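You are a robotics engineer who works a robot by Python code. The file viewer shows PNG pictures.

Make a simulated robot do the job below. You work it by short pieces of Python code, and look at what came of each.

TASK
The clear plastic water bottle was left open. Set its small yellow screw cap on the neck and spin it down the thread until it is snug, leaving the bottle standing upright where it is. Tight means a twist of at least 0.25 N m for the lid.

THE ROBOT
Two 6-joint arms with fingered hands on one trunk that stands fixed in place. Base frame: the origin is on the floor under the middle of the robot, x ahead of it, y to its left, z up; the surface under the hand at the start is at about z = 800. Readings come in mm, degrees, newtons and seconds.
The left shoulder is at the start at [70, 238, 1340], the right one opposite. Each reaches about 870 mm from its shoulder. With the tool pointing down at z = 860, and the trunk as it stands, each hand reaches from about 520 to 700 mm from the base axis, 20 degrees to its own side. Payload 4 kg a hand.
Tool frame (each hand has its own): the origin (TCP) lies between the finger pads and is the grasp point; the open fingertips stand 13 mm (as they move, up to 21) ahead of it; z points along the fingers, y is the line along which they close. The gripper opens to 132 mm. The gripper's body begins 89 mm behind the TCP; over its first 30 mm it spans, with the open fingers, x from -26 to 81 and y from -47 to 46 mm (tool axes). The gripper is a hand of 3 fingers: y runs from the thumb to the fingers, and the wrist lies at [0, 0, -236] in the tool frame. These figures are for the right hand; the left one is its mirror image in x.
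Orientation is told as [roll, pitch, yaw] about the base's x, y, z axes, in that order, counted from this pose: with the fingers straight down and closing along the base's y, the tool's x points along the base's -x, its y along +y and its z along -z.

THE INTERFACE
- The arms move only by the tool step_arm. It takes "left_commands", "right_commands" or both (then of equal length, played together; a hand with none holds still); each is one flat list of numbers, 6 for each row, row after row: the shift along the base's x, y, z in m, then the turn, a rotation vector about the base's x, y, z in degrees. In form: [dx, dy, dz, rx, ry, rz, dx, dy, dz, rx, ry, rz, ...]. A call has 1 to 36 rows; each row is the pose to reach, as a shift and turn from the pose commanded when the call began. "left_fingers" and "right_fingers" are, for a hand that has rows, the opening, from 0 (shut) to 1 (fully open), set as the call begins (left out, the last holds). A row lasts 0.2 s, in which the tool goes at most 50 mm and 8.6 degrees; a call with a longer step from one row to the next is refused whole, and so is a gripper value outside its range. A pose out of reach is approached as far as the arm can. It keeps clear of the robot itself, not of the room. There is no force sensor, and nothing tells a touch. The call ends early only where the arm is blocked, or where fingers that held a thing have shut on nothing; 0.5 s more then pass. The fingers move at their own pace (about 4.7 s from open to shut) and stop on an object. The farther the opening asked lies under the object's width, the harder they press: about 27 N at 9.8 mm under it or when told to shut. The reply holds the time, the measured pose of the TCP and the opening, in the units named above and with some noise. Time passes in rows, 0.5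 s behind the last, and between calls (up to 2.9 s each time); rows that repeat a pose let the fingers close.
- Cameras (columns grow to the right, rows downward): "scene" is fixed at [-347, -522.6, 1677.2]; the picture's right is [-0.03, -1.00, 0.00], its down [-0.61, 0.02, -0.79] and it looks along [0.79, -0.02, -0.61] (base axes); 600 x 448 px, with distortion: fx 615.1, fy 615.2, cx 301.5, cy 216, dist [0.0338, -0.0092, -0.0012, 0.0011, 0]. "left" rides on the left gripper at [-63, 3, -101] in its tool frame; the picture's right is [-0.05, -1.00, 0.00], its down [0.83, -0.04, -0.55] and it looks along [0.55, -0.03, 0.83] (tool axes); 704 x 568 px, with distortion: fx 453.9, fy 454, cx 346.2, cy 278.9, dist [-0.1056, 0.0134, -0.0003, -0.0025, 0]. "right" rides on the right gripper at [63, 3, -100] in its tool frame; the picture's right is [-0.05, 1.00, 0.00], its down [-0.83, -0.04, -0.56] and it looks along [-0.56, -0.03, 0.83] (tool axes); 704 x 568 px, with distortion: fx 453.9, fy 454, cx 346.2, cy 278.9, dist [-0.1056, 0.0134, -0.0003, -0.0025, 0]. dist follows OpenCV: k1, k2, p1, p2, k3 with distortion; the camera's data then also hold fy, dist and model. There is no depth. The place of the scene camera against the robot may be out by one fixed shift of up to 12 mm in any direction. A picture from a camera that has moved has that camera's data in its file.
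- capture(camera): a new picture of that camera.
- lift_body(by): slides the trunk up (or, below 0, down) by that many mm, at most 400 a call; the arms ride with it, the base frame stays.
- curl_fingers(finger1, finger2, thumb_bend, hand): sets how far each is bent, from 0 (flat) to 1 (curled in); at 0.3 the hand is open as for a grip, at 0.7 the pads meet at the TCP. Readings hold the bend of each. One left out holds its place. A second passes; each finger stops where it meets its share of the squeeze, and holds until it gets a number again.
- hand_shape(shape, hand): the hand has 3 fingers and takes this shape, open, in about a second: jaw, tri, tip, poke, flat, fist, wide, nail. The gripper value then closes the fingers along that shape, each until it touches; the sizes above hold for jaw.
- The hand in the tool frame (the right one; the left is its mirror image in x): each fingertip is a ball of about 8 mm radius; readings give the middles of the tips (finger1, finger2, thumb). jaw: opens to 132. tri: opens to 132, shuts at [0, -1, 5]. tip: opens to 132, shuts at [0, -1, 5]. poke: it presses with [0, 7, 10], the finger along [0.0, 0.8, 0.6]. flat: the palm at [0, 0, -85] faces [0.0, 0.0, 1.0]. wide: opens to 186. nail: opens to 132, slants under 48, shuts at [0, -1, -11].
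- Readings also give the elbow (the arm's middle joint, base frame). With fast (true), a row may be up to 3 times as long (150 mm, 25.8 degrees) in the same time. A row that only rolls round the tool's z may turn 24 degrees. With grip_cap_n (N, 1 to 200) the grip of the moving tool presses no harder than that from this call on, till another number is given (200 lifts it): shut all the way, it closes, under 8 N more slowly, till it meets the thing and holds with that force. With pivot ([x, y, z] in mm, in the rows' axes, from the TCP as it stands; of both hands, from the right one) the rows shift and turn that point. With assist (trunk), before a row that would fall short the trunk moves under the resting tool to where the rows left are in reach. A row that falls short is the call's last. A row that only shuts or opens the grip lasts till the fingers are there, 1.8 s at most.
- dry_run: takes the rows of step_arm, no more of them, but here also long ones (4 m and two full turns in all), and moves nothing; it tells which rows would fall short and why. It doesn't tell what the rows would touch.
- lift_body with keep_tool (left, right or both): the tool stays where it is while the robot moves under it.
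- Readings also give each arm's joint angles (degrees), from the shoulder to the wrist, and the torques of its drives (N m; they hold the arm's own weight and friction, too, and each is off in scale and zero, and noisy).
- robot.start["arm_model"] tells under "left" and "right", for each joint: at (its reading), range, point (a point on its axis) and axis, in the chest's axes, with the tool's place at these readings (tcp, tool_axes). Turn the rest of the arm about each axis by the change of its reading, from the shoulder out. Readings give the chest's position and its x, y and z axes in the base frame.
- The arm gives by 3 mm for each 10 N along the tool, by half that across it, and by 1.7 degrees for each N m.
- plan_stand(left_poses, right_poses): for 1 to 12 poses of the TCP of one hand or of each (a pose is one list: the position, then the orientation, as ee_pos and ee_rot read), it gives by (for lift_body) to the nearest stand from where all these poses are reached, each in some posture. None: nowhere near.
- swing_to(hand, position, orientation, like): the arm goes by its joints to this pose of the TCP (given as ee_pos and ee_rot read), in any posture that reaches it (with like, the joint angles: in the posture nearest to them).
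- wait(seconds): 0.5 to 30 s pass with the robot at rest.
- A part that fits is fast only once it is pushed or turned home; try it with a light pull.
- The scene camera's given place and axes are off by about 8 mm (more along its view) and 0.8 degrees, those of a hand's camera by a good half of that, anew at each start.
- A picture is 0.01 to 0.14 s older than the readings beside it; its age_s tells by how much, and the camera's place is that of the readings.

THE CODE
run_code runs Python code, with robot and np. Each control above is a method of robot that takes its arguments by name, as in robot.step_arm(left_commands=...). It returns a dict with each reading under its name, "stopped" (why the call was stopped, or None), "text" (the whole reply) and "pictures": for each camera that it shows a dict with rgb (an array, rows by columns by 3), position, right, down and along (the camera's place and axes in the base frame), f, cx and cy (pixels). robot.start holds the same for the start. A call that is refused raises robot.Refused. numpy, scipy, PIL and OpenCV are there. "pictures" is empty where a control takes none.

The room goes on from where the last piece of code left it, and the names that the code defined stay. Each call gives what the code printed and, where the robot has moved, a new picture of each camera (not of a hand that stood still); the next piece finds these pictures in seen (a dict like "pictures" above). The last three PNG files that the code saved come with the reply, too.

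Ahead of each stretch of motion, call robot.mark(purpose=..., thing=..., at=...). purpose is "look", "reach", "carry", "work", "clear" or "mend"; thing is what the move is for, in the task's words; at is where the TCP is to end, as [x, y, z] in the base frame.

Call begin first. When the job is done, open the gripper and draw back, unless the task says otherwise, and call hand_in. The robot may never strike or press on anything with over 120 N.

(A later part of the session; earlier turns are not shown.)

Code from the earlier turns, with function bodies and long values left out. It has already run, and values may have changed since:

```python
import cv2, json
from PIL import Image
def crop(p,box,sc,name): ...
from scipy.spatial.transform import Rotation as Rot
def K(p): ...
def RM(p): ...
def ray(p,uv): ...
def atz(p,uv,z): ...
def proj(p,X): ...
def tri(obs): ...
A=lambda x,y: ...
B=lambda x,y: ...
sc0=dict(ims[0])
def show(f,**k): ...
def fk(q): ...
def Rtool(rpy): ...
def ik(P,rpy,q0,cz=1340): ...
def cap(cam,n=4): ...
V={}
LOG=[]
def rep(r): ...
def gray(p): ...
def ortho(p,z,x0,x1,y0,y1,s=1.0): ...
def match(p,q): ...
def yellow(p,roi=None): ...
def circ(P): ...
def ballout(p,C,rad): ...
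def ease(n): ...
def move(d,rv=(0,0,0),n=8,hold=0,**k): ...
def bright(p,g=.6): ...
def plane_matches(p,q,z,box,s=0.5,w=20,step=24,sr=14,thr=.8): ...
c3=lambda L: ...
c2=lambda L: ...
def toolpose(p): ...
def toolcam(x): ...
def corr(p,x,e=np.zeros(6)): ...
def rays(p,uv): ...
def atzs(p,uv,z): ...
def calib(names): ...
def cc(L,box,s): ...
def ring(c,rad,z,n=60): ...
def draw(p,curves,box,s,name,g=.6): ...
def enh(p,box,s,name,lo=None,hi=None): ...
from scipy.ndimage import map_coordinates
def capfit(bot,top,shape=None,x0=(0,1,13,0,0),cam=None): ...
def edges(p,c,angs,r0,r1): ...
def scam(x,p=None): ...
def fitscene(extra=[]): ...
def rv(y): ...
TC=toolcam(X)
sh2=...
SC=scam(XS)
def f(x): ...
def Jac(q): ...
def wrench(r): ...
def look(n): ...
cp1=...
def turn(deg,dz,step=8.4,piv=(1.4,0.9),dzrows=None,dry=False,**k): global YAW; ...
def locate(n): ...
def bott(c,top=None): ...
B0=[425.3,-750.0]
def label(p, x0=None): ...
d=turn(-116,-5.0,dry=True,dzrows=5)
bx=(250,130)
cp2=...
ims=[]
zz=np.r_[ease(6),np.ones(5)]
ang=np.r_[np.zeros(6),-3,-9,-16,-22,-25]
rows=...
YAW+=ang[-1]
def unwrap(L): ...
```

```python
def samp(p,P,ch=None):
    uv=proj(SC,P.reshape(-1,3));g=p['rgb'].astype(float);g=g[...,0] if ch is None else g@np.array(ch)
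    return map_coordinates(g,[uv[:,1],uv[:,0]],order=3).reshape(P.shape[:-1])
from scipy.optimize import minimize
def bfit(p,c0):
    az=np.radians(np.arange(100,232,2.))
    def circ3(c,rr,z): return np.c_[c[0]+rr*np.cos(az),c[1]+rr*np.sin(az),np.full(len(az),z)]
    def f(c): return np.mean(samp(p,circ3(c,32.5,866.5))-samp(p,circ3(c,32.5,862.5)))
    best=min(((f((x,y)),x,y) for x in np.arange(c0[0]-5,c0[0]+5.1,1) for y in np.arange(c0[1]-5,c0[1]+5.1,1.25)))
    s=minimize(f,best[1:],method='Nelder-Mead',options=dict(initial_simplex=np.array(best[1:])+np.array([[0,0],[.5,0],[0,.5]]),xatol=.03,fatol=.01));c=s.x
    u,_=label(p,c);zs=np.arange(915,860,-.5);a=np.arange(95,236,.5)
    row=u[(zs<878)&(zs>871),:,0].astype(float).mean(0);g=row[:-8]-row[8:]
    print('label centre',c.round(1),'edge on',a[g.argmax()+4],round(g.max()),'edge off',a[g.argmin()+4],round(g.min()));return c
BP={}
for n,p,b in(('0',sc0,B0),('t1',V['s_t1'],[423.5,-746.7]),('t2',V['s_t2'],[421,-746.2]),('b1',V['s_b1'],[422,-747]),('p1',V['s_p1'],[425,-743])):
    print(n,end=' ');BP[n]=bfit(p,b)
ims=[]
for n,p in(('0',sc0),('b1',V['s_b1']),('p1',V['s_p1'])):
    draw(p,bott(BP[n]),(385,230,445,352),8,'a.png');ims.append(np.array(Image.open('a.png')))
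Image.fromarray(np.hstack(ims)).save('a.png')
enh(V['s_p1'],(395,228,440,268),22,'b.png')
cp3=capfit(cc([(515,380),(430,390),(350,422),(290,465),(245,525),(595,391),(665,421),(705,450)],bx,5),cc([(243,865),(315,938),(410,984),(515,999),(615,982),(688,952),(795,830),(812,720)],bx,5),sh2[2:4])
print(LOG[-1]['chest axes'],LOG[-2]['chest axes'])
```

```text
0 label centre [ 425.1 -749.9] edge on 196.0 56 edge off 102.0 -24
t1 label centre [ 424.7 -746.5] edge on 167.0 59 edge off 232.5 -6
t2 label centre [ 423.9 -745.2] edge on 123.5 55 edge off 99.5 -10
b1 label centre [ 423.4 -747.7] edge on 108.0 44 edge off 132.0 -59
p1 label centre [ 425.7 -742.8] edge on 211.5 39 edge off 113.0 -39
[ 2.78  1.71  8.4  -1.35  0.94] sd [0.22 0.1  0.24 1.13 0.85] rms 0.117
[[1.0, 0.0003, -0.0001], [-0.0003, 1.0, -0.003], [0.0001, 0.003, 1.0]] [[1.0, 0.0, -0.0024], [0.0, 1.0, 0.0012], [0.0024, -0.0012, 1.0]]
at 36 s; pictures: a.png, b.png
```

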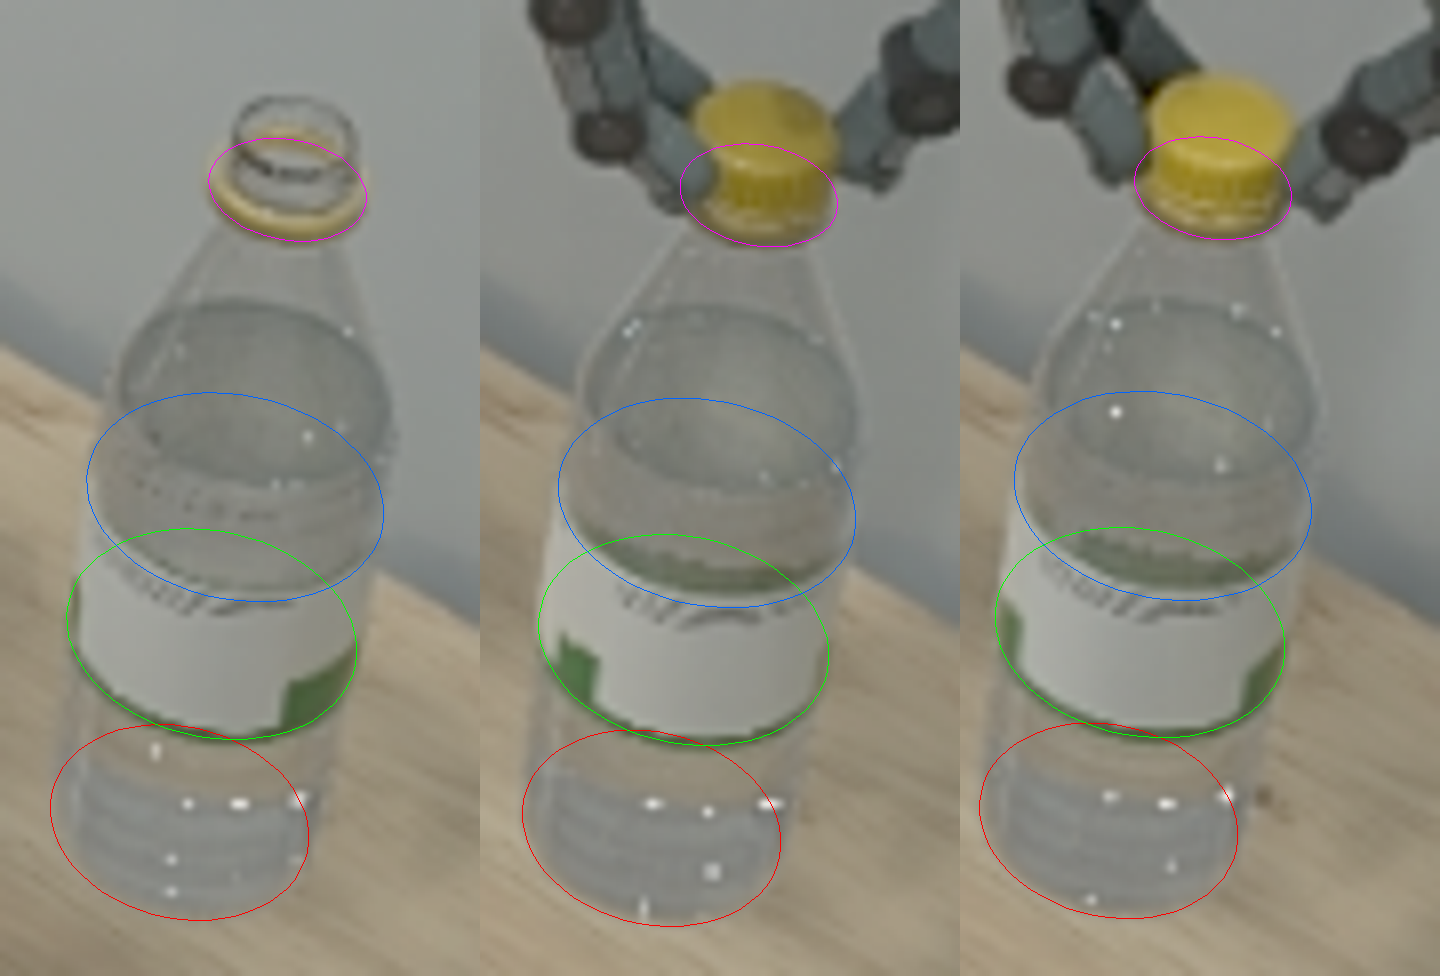

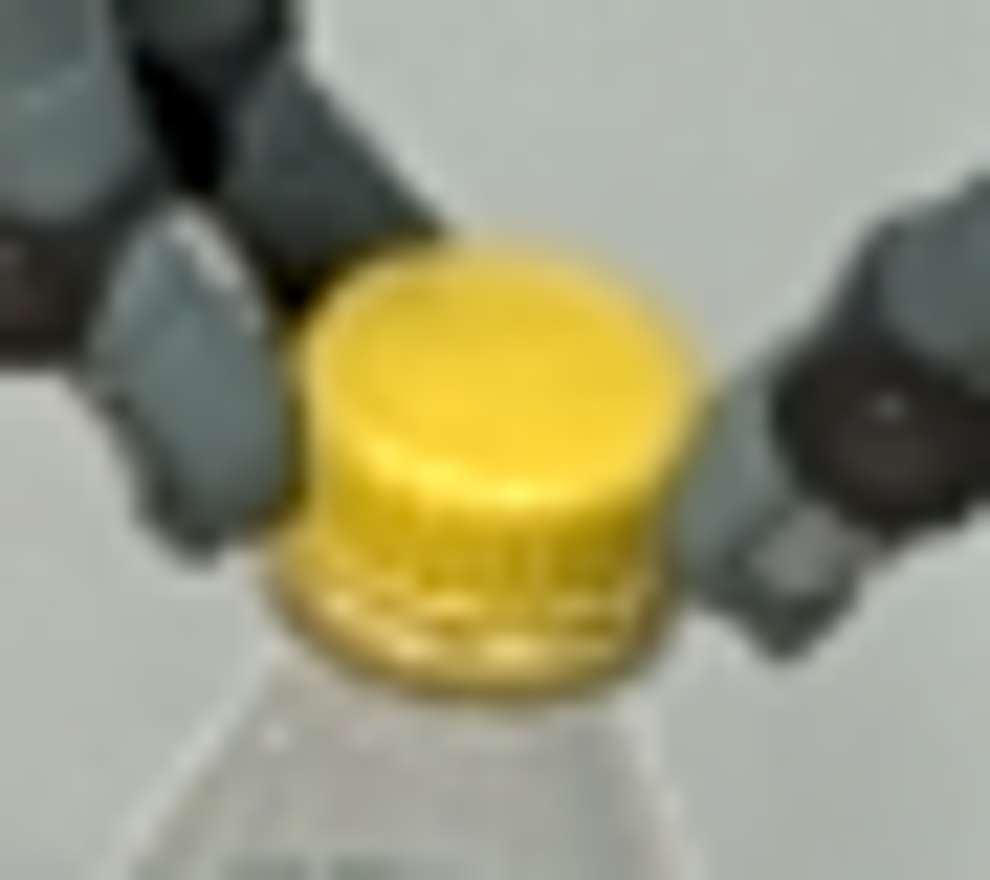

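```python
robot.mark(purpose='work',thing='yellow screw cap',at=[424,-747,1012])
r=turn(-30,-0.3,piv=(2.5,2.0));look('p2');c_=locate('p2');print(YAW);BP['p2']=bfit(V['s_p2'],BP['p1'])
```

```text
stopped None t 37.0
  ee_pos [423.8, -745.8, 1013.2]
  ee_rot [0.6, -0.2, -60.5]
  opening 26.1
  bend [0.63, 0.65, 0.63]
  fingertips [[12.8, 20.3, 3.5], [-12.5, 18.4, 3.9], [0.0, -18.6, 2.7]]
  joint angles [-50.9, 119.5, 0.0, 37.6, -33.7, 76.5, 105.3]
  joint torques [1.62, 3.29, -0.12, 0.33, 0.04, -0.31, 0.35]
  chest [0.3, 3.2, 1218.6]
  cam-based tcp [ 423.8 -745.3 1012.3] [ 0.0085  0.0009 -1.    ] yaw -60.53
  F on hand [-0.9  0.6 26.8] tau7 0.23
p2 66 [ 0.58  1.11  1.06 -0.41 -0.   -0.01] med 0.9 tcp [ 424.4 -744.2 1013.4] cap [ 424.3 -741.5 1002.7] z [ 0.0085 -0.0064 -0.9999]
-61.00000000000003
label centre [ 425.2 -743.1] edge on 186.0 48 edge off 233.5 -8
at 37 s; pictures: scene, right, a.png, b.png
```

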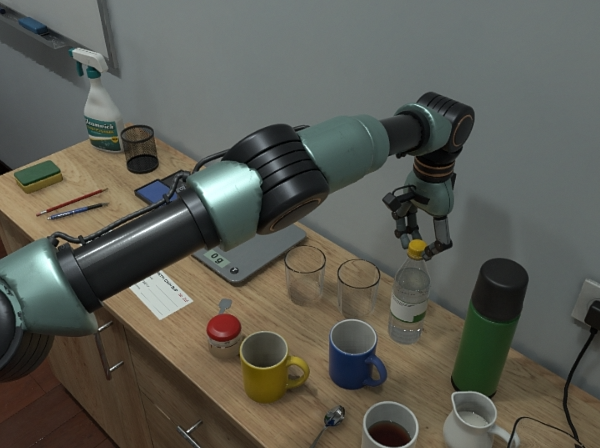

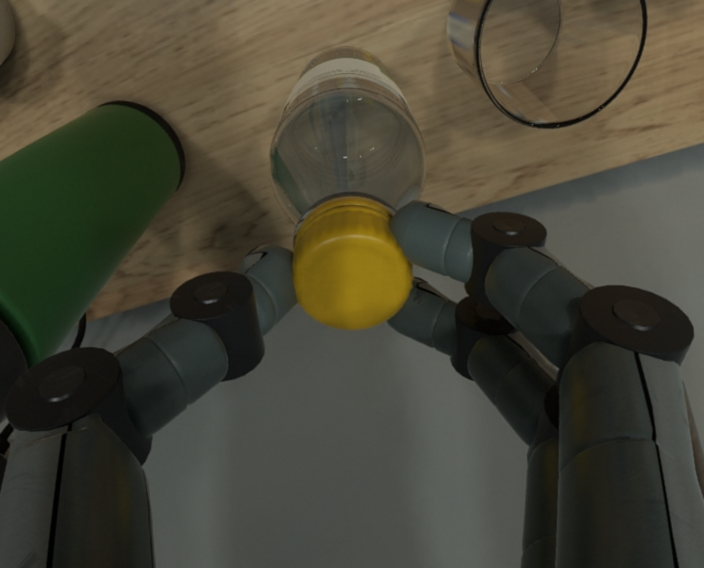

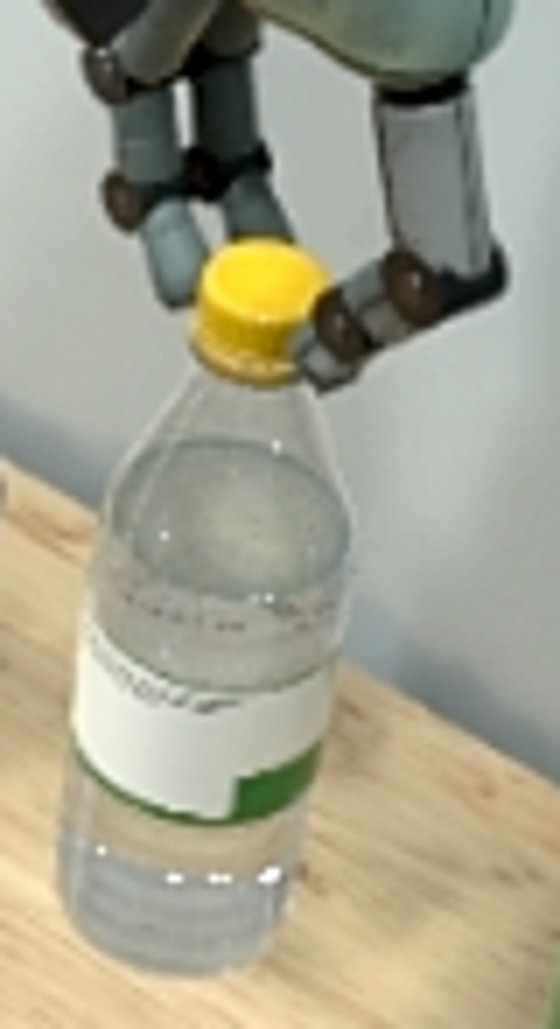

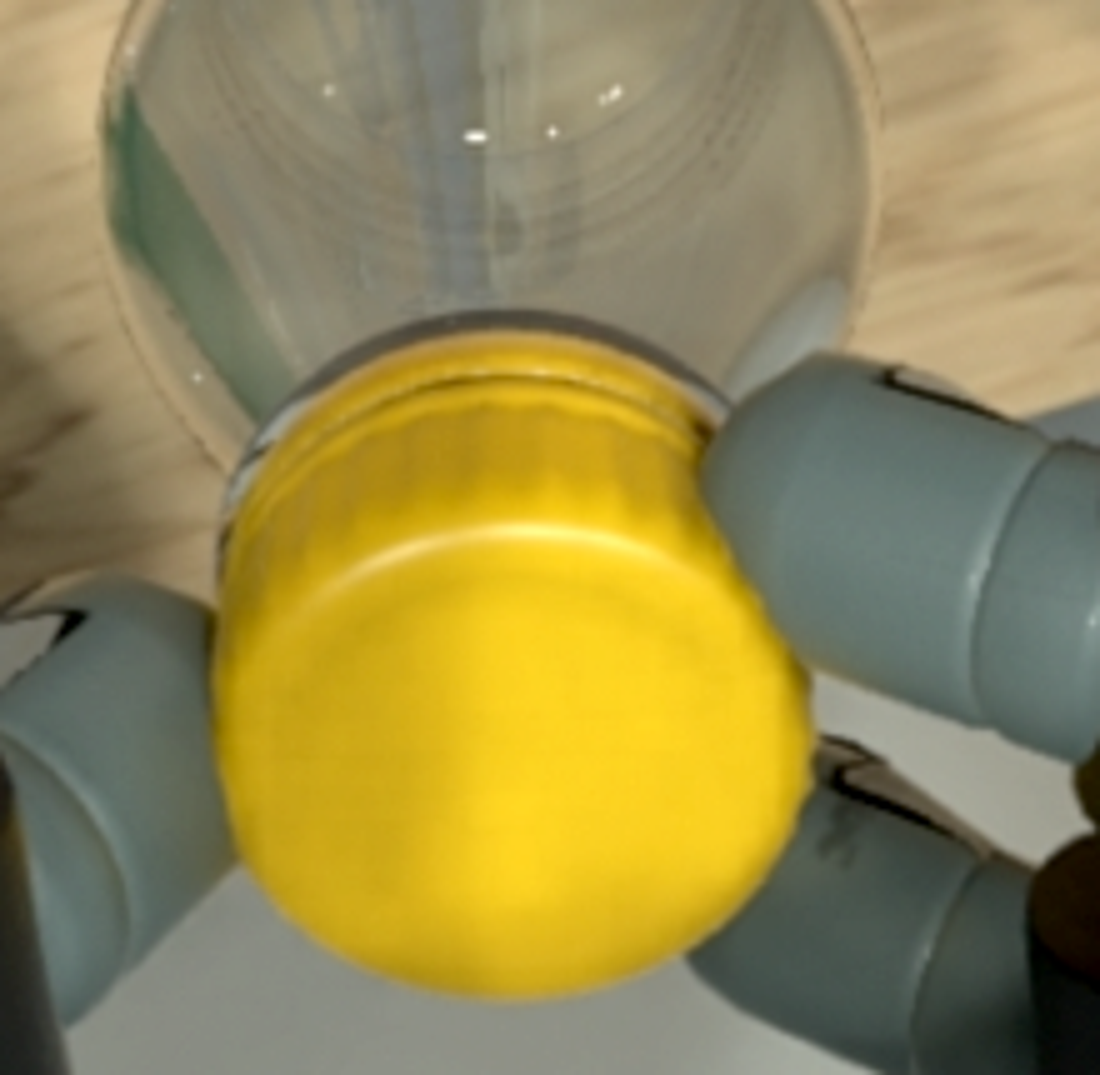

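```python
def press_turn(d,tilt,angs,npress=4):
    global YAW
    zz=np.r_[ease(npress),np.ones(len(angs))] if npress else np.ones(len(angs));ang=np.r_[np.zeros(npress),angs];rows=[]
    for a,b in zip(ang,zz):
        rvv=(Rot.from_rotvec(np.radians([tilt[0]*b,tilt[1]*b,0]))*TILT*Rot.from_rotvec(np.radians([0,0,a]))*TILT.inv()).as_rotvec(degrees=True)
        rows+=[float(v) for v in np.r_[np.array(d)*b/1000,rvv]]
    r=rep(robot.step_arm(right_commands=rows,pivot=[float(v) for v in Rtool([0,0,YAW])@[2.5,2.0,0]]));YAW+=ang[-1];return r
TILT=Rot.from_rotvec(Rot.from_euler('z',-30,degrees=True).apply(np.radians([.2,.35,0])))
robot.mark(purpose='work',thing='yellow screw cap',at=[423,-746,1011])
r=press_turn([-1.6,-2.2,-9],(.3,.65),[-3,-8,-13,-18]);TILT=Rot.from_rotvec(np.radians([.3,.65,0]))*TILT
look('p3');print(YAW);BP['p3']=bfit(V['s_p3'],BP['p2'])
```

```text
stopped None t 38.9
  ee_pos [421.8, -747.6, 1010.7]
  ee_rot [0.2, 0.2, -78.2]
  opening 27.4
  bend [0.63, 0.64, 0.63]
  fingertips [[11.9, 20.3, 2.7], [-12.1, 19.1, 3.7], [0.3, -18.3, 2.0]]
  joint angles [-54.9, 120.3, 0.0, 34.0, -30.0, 77.8, 121.0]
  joint torques [-2.45, -1.71, -0.38, 5.46, -0.15, 0.23, 0.51]
  chest [-1.2, 5.8, 1217.3]
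  cam-based tcp [ 422.6 -747.5 1011.9] [-0.0003  0.0059 -1.    ] yaw -78.29
  F on hand [ 1.7 -1.1 40.9] tau7 0.39
-79.00000000000003
label centre [ 425.4 -744.4] edge on 176.5 57 edge off 233.5 -8
at 39 s; pictures: scene, right, a.png, b.png
```

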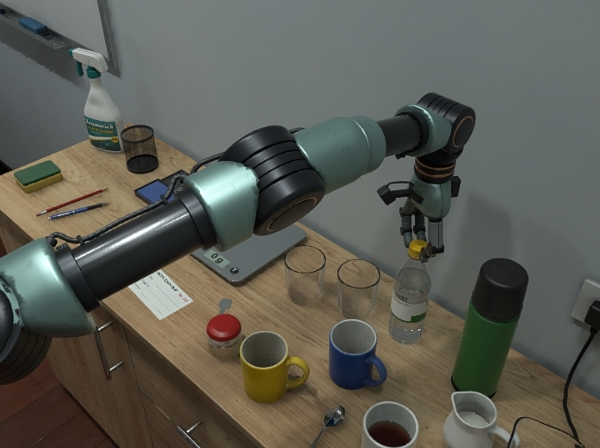

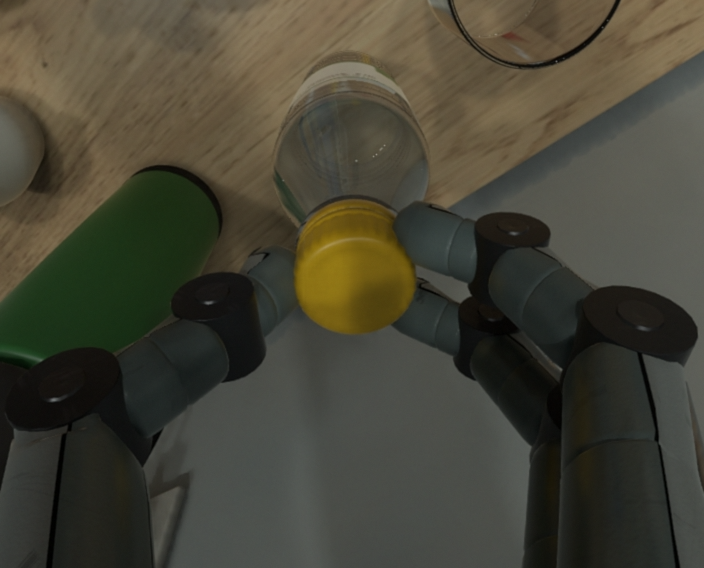

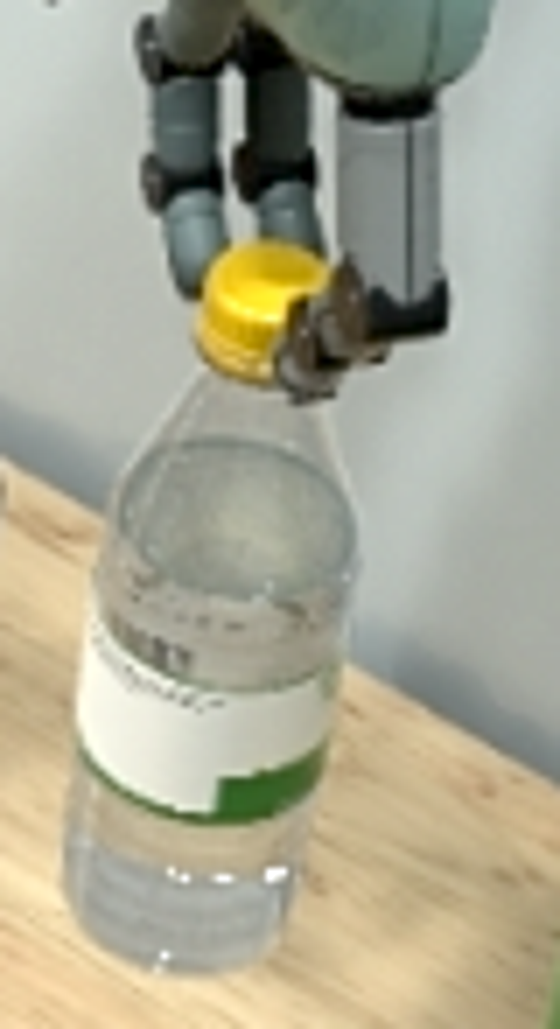

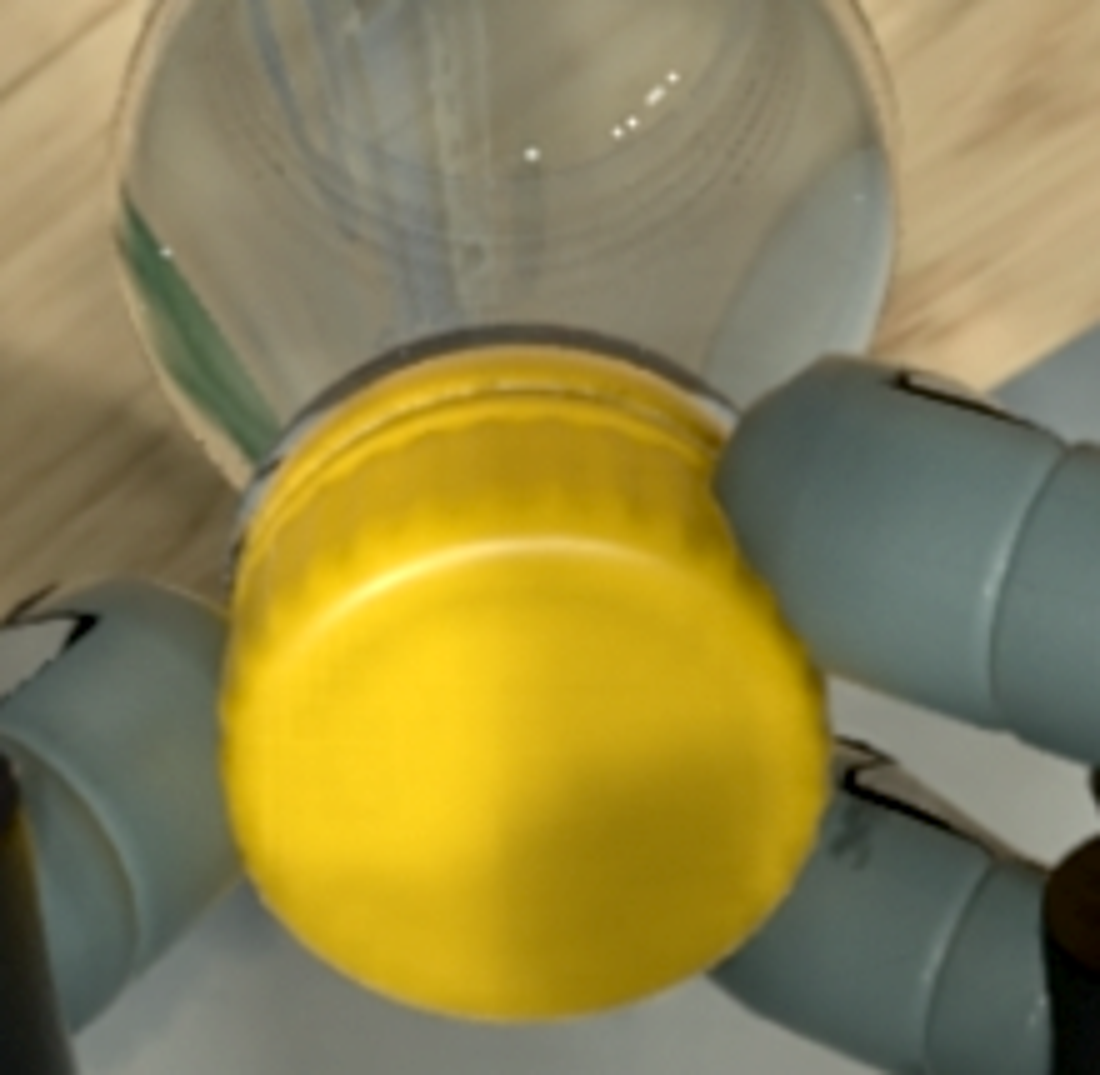

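```python
V['p3b']=cap('right',12)
cp4=capfit(cc([(527,394),(440,404),(360,436),(298,480),(250,545),(605,404),(675,433),(715,462)],bx,5),cc([(248,885),(325,962),(420,1008),(527,1023),(630,1007),(705,975),(812,845),(832,740)],bx,5),sh2[2:4])
out=[]
for n,c in(('set',cp1),('t2',cp2),('p1',cp3),('p2',cp3),('p3b',cp4)):
    a=np.radians(np.arange(-70,40,.125));h=np.arange(-8,15,.15)
    Aa,H=np.meshgrid(a,h);uv=proj(TC,np.c_[c[0]+14.9*np.cos(Aa.ravel()),c[1]+14.9*np.sin(Aa.ravel()),c[2]-H.ravel()]).reshape(Aa.shape+(2,)).astype(np.float32)
    g=cv2.remap(V[n]['rgb'].astype(np.float32)@np.array([.3,.6,.1],np.float32),uv[...,0],uv[...,1],cv2.INTER_CUBIC)
    g=np.log(g);g2=g-cv2.blur(g,(96,1));out.append(np.clip(128+g2*1500,0,255).astype(np.uint8));out.append(np.zeros((4,len(a)),np.uint8))
Image.fromarray(np.vstack(out)).save('a.png')
unwrap([(V['s_p1'],BP['p1']),(V['s_p2'],BP['p2']),(V['s_p3'],BP['p3'])])
ims=[]
for n,p in(('0',sc0),('p2',V['s_p2']),('p3',V['s_p3'])):
    draw(p,bott(BP[n]),(385,230,445,352),8,'b.png');ims.append(np.array(Image.open('b.png')))
Image.fromarray(np.hstack(ims)).save('b.png')
```

```text
[2.82 2.25 6.3  0.   1.32] sd [0.26 0.12 0.27 1.45 1.05] rms 0.14
at 39 s; pictures: a.png, c.png, b.png
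```

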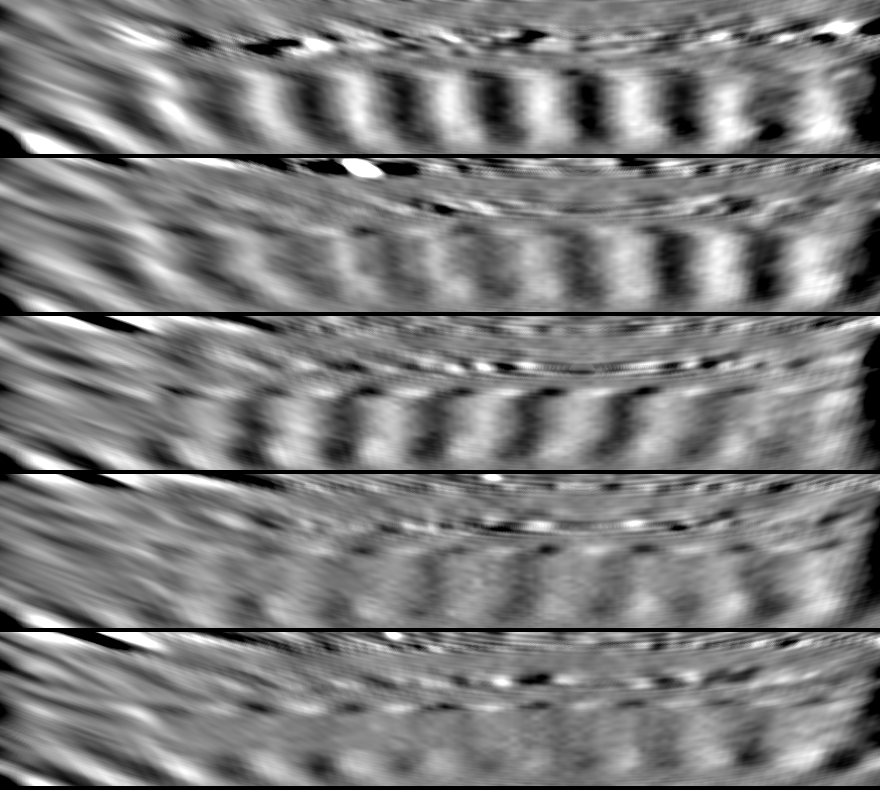

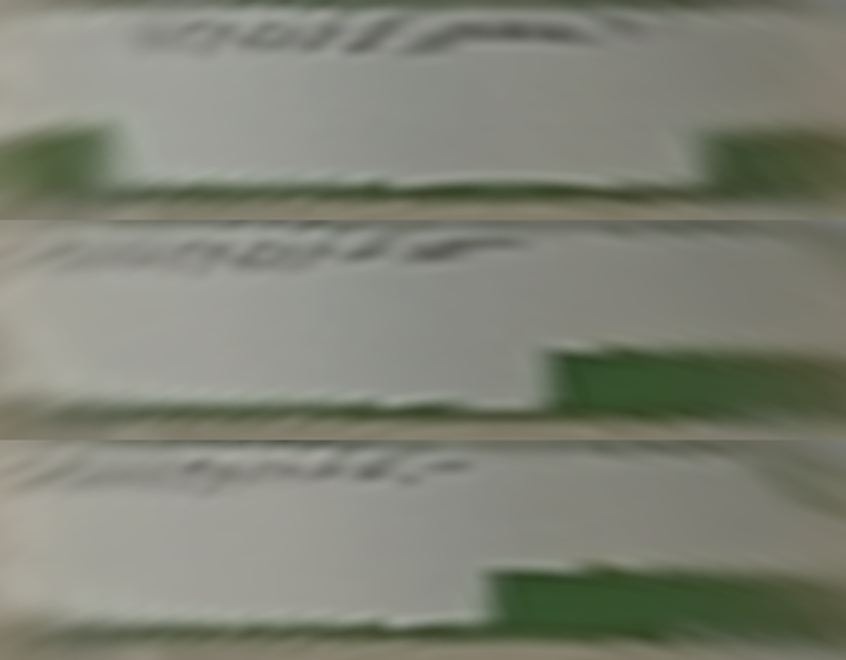

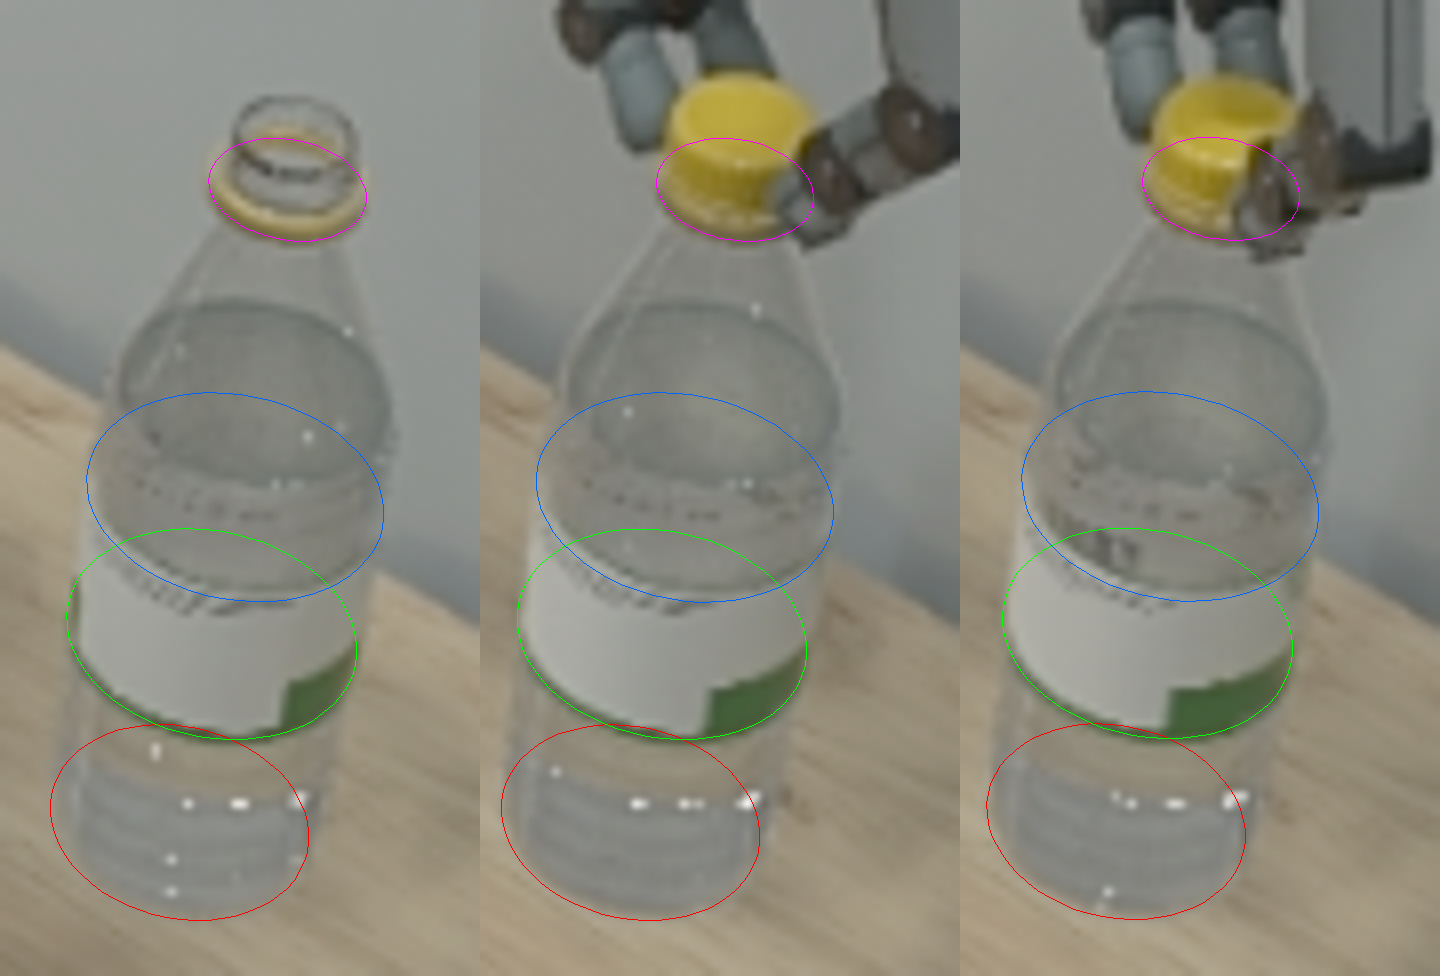

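```python
robot.mark(purpose='work',thing='yellow screw cap',at=[422,-747,1010])
r=press_turn([-0.4,-0.6,-4.5],(.0,.1),[-1,-2.5,-4,-5.5,-7,-8.5,-9.5],npress=2);TILT=Rot.from_rotvec(np.radians([0,.1,0]))*TILT
look('p4');print(YAW);BP['p4']=bfit(V['s_p4'],BP['p3'])
unwrap([(V['s_p2'],BP['p2']),(V['s_p3'],BP['p3']),(V['s_p4'],BP['p4'])])
```

```text
stopped None t 41.1
  ee_pos [420.4, -749.4, 1008.8]
  ee_rot [0.4, 0.0, -88.1]
  opening 28.0
  bend [0.63, 0.64, 0.63]
  fingertips [[12.4, 21.6, 3.5], [-11.4, 18.6, 2.6], [0.3, -18.3, 2.0]]
  joint angles [-53.9, 119.9, 0.0, 35.4, -31.3, 76.7, 131.4]
  joint torques [-4.44, -3.09, -0.29, 8.57, 0.0, 0.6, 0.43]
  chest [-0.9, 4.0, 1219.4]
  cam-based tcp [ 421.2 -748.5 1010.3] [ 0.006  -0.0011 -1.    ] yaw -88.11
  F on hand [ 1.4 -3.5 48.1] tau7 0.31
-88.50000000000003
label centre [ 425.1 -745.7] edge on 167.0 59 edge off 230.5 -7
at 41 s; pictures: scene, right, a.png, b.png, c.png
```

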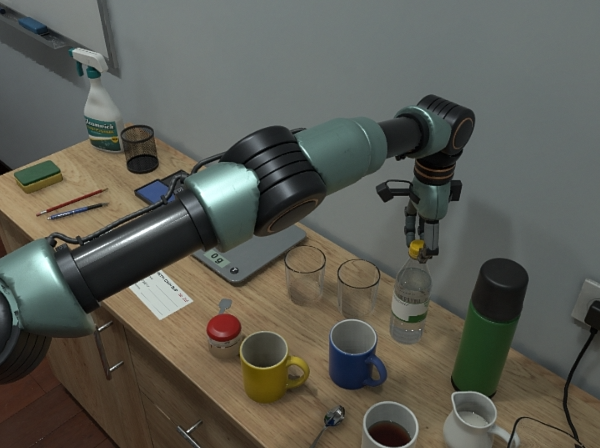

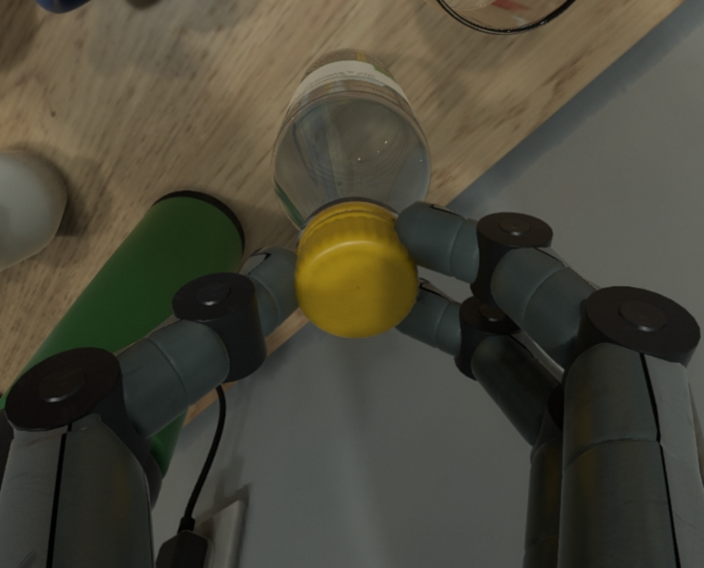

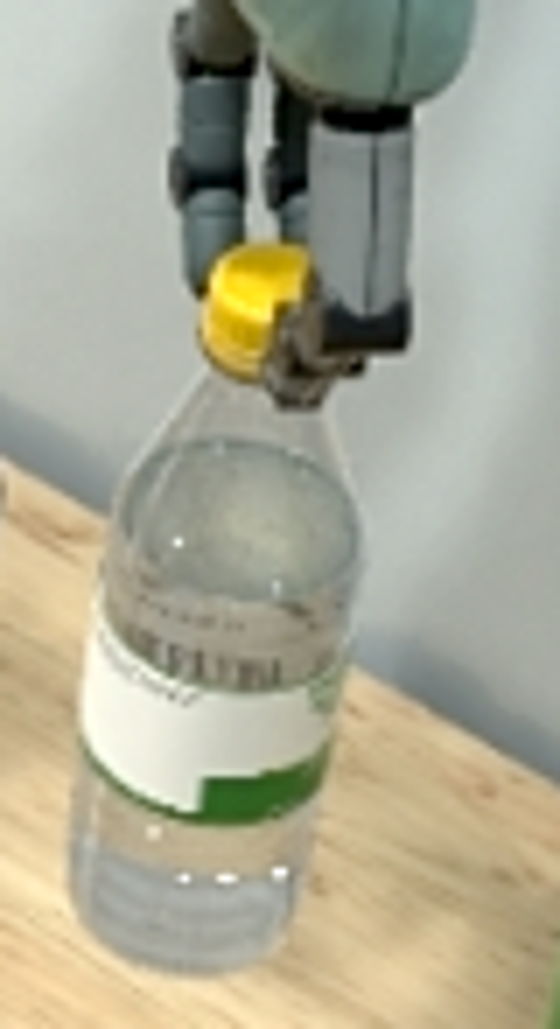

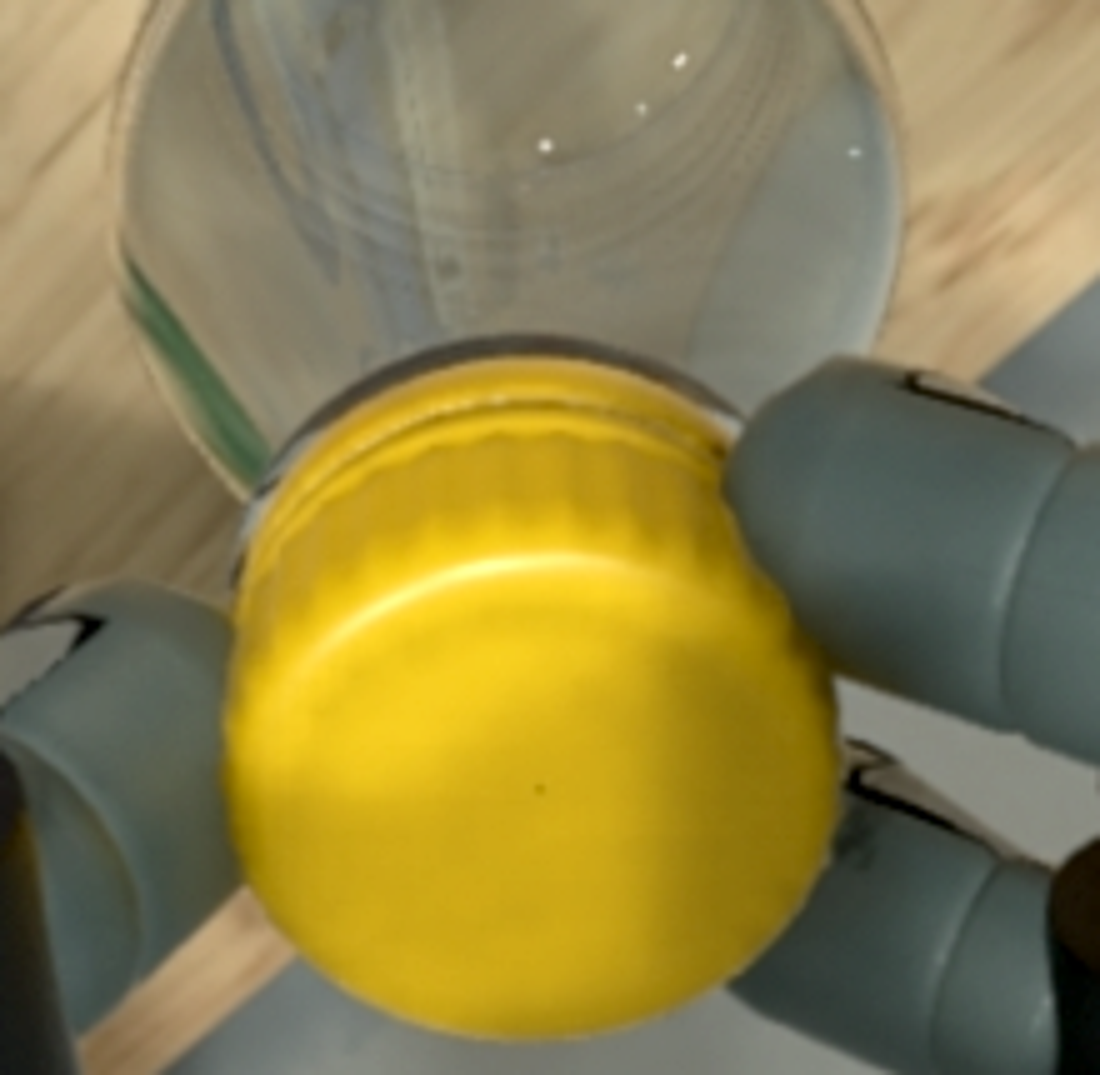

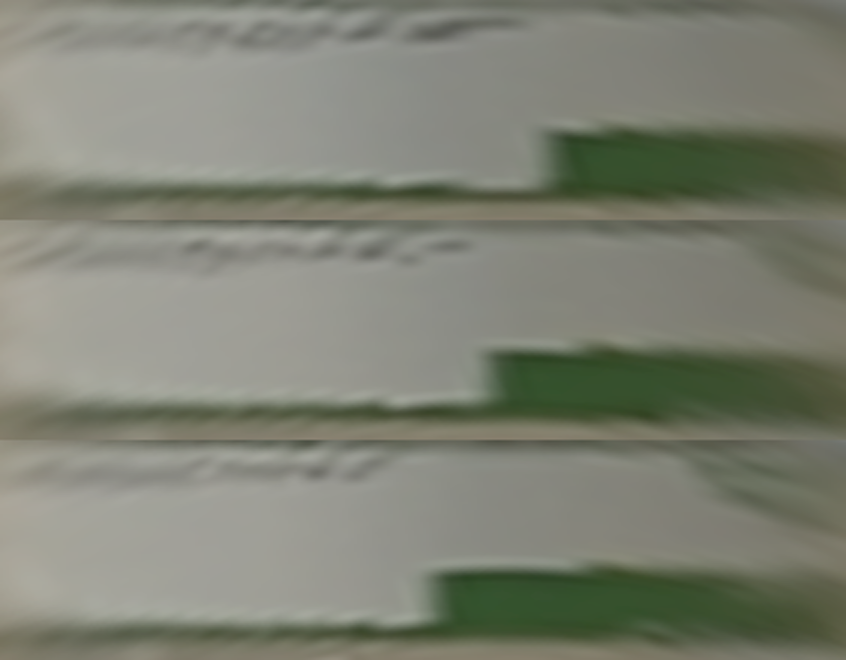

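```python
robot.mark(purpose='work',thing='yellow screw cap',at=[425,-750,1015])
ang=np.r_[np.zeros(6),np.cumsum([3,7.5,8,8,8,7.5,3])];zz=np.r_[ease(6),np.ones(7)];rows=[]
for a,b in zip(ang,zz):
    rvv=(Rot.from_rotvec(np.radians([0,0,a]))*Rot.from_rotvec(-b*TILT.as_rotvec())).as_rotvec(degrees=True)
    rows+=[float(v) for v in np.r_[np.array([4,2.5,29])*b/1000,rvv]]
r=rep(robot.step_arm(right_commands=rows,pivot=[float(v) for v in Rtool([0,0,YAW])@[2.5,1.8,0]]));YAW+=ang[-1];TILT=Rot.identity()
look('b2');print(YAW);BP['b2']=bfit(V['s_b2'],BP['p4'])
draw(V['s_b2'],bott(BP['b2']),(385,230,445,352),8,'a.png')
```

```text
stopped None t 44.1
  ee_pos [424.6, -749.3, 1014.3]
  ee_rot [0.5, 0.1, -43.6]
  opening 25.6
  bend [0.62, 0.64, 0.63]
  fingertips [[12.4, 20.8, 4.2], [-11.8, 19.6, 4.2], [0.3, -18.2, 2.7]]
  joint angles [-51.2, 119.8, 0.0, 36.6, -33.3, 77.7, 88.0]
  joint torques [8.82, 11.8, -0.27, -6.28, -0.19, 0.23, 0.16]
  chest [2.6, -0.0, 1218.3]
  cam-based tcp [ 424.8 -750.1 1014.1] [ 0.0025  0.0066 -1.    ] yaw -43.68
  F on hand [ 1.5 -0.2  1.3] tau7 0.04
-43.50000000000003
label centre [ 428.9 -748.8] edge on 207.5 35 edge off 110.0 -41
at 44 s; pictures: scene, right, left, b.png, a.png
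```

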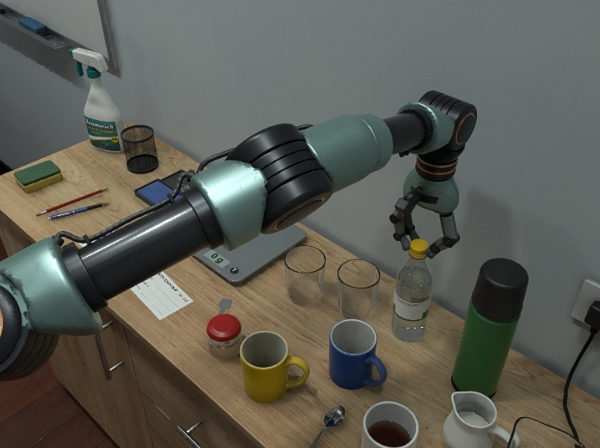

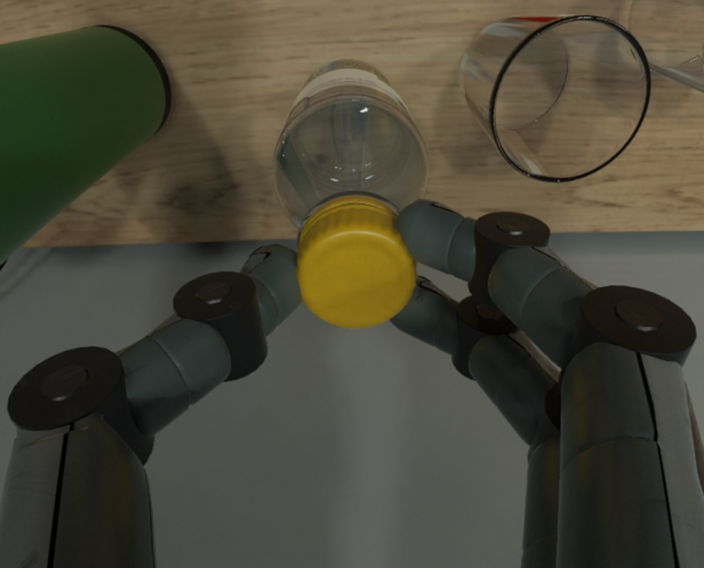

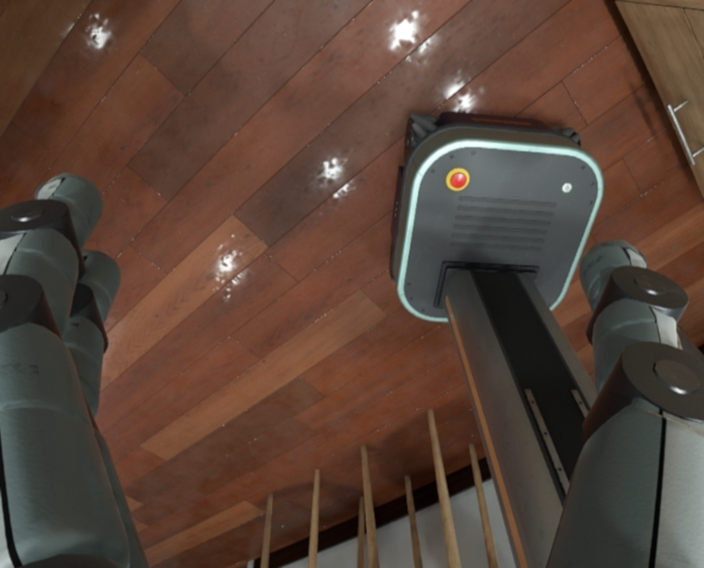

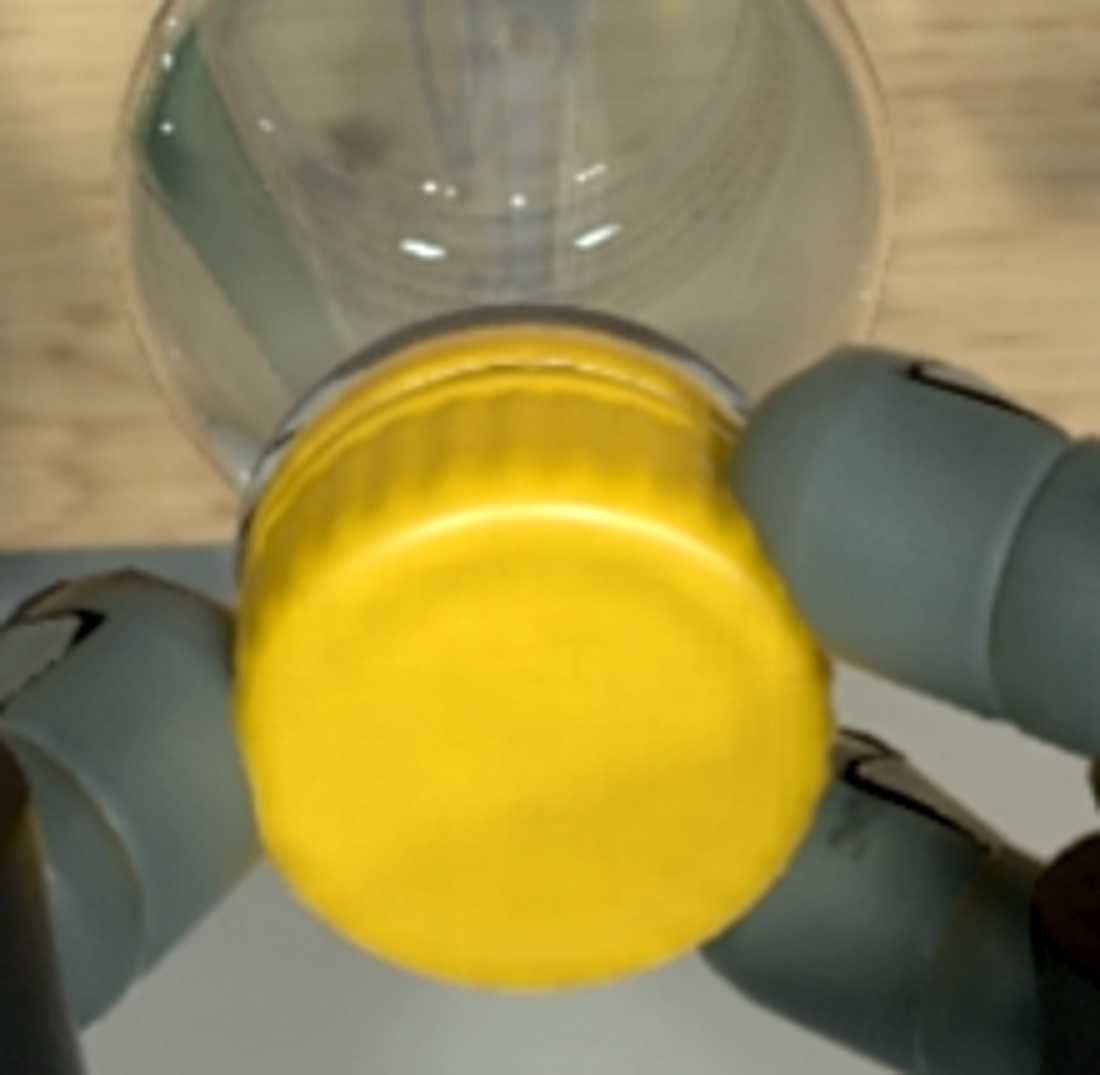

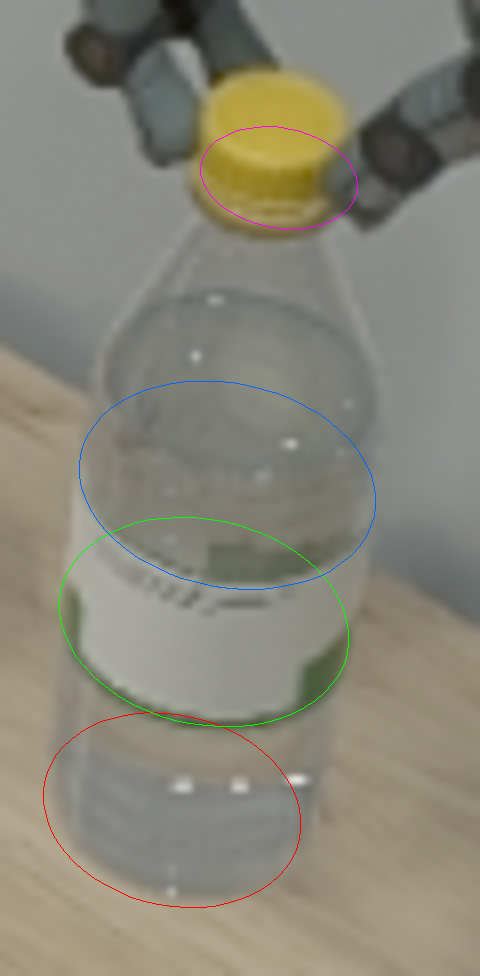

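```python
robot.mark(purpose='reach',thing='yellow screw cap',at=[429,-753,1019])
rows=[[.002,-.0015,0],[.004,-.003,0],[.0042,-.003,0],[.0042,-.003,.001],[.0042,-.003,.0035],[.0042,-.003,.0055]]
r=rep(robot.step_arm(right_commands=[float(v) for w_ in rows for v in w_+[0,0,0]],right_fingers=0.30))
look('o1');BP['o1']=bfit(V['s_o1'],BP['b2'])
draw(V['s_o1'],bott(BP['o1']),(385,230,445,352),8,'a.png')
```

```text
stopped None t 45.8
  ee_pos [428.1, -751.4, 1020.2]
  ee_rot [0.3, 0.2, -43.7]
  opening 41.1
  bend [0.58, 0.58, 0.57]
  fingertips [[11.8, 27.6, 4.6], [-12.4, 28.3, 5.6], [0.3, -28.3, 4.0]]
  joint angles [-53.6, 121.0, 0.0, 33.3, -30.8, 79.3, 86.7]
  joint torques [8.21, 11.25, -0.36, -7.71, 0.1, 0.12, 0.07]
  chest [2.6, -0.0, 1218.3]
  cam-based tcp [ 427.5 -752.3 1020.4] [ 0.0015  0.0053 -1.    ] yaw -43.7
  F on hand [1.3 0.8 0.4] tau7 -0.05
label centre [ 430.2 -750.6] edge on 207.5 37 edge off 110.5 -37
at 46 s; pictures: scene, right, b.png, a.png
```

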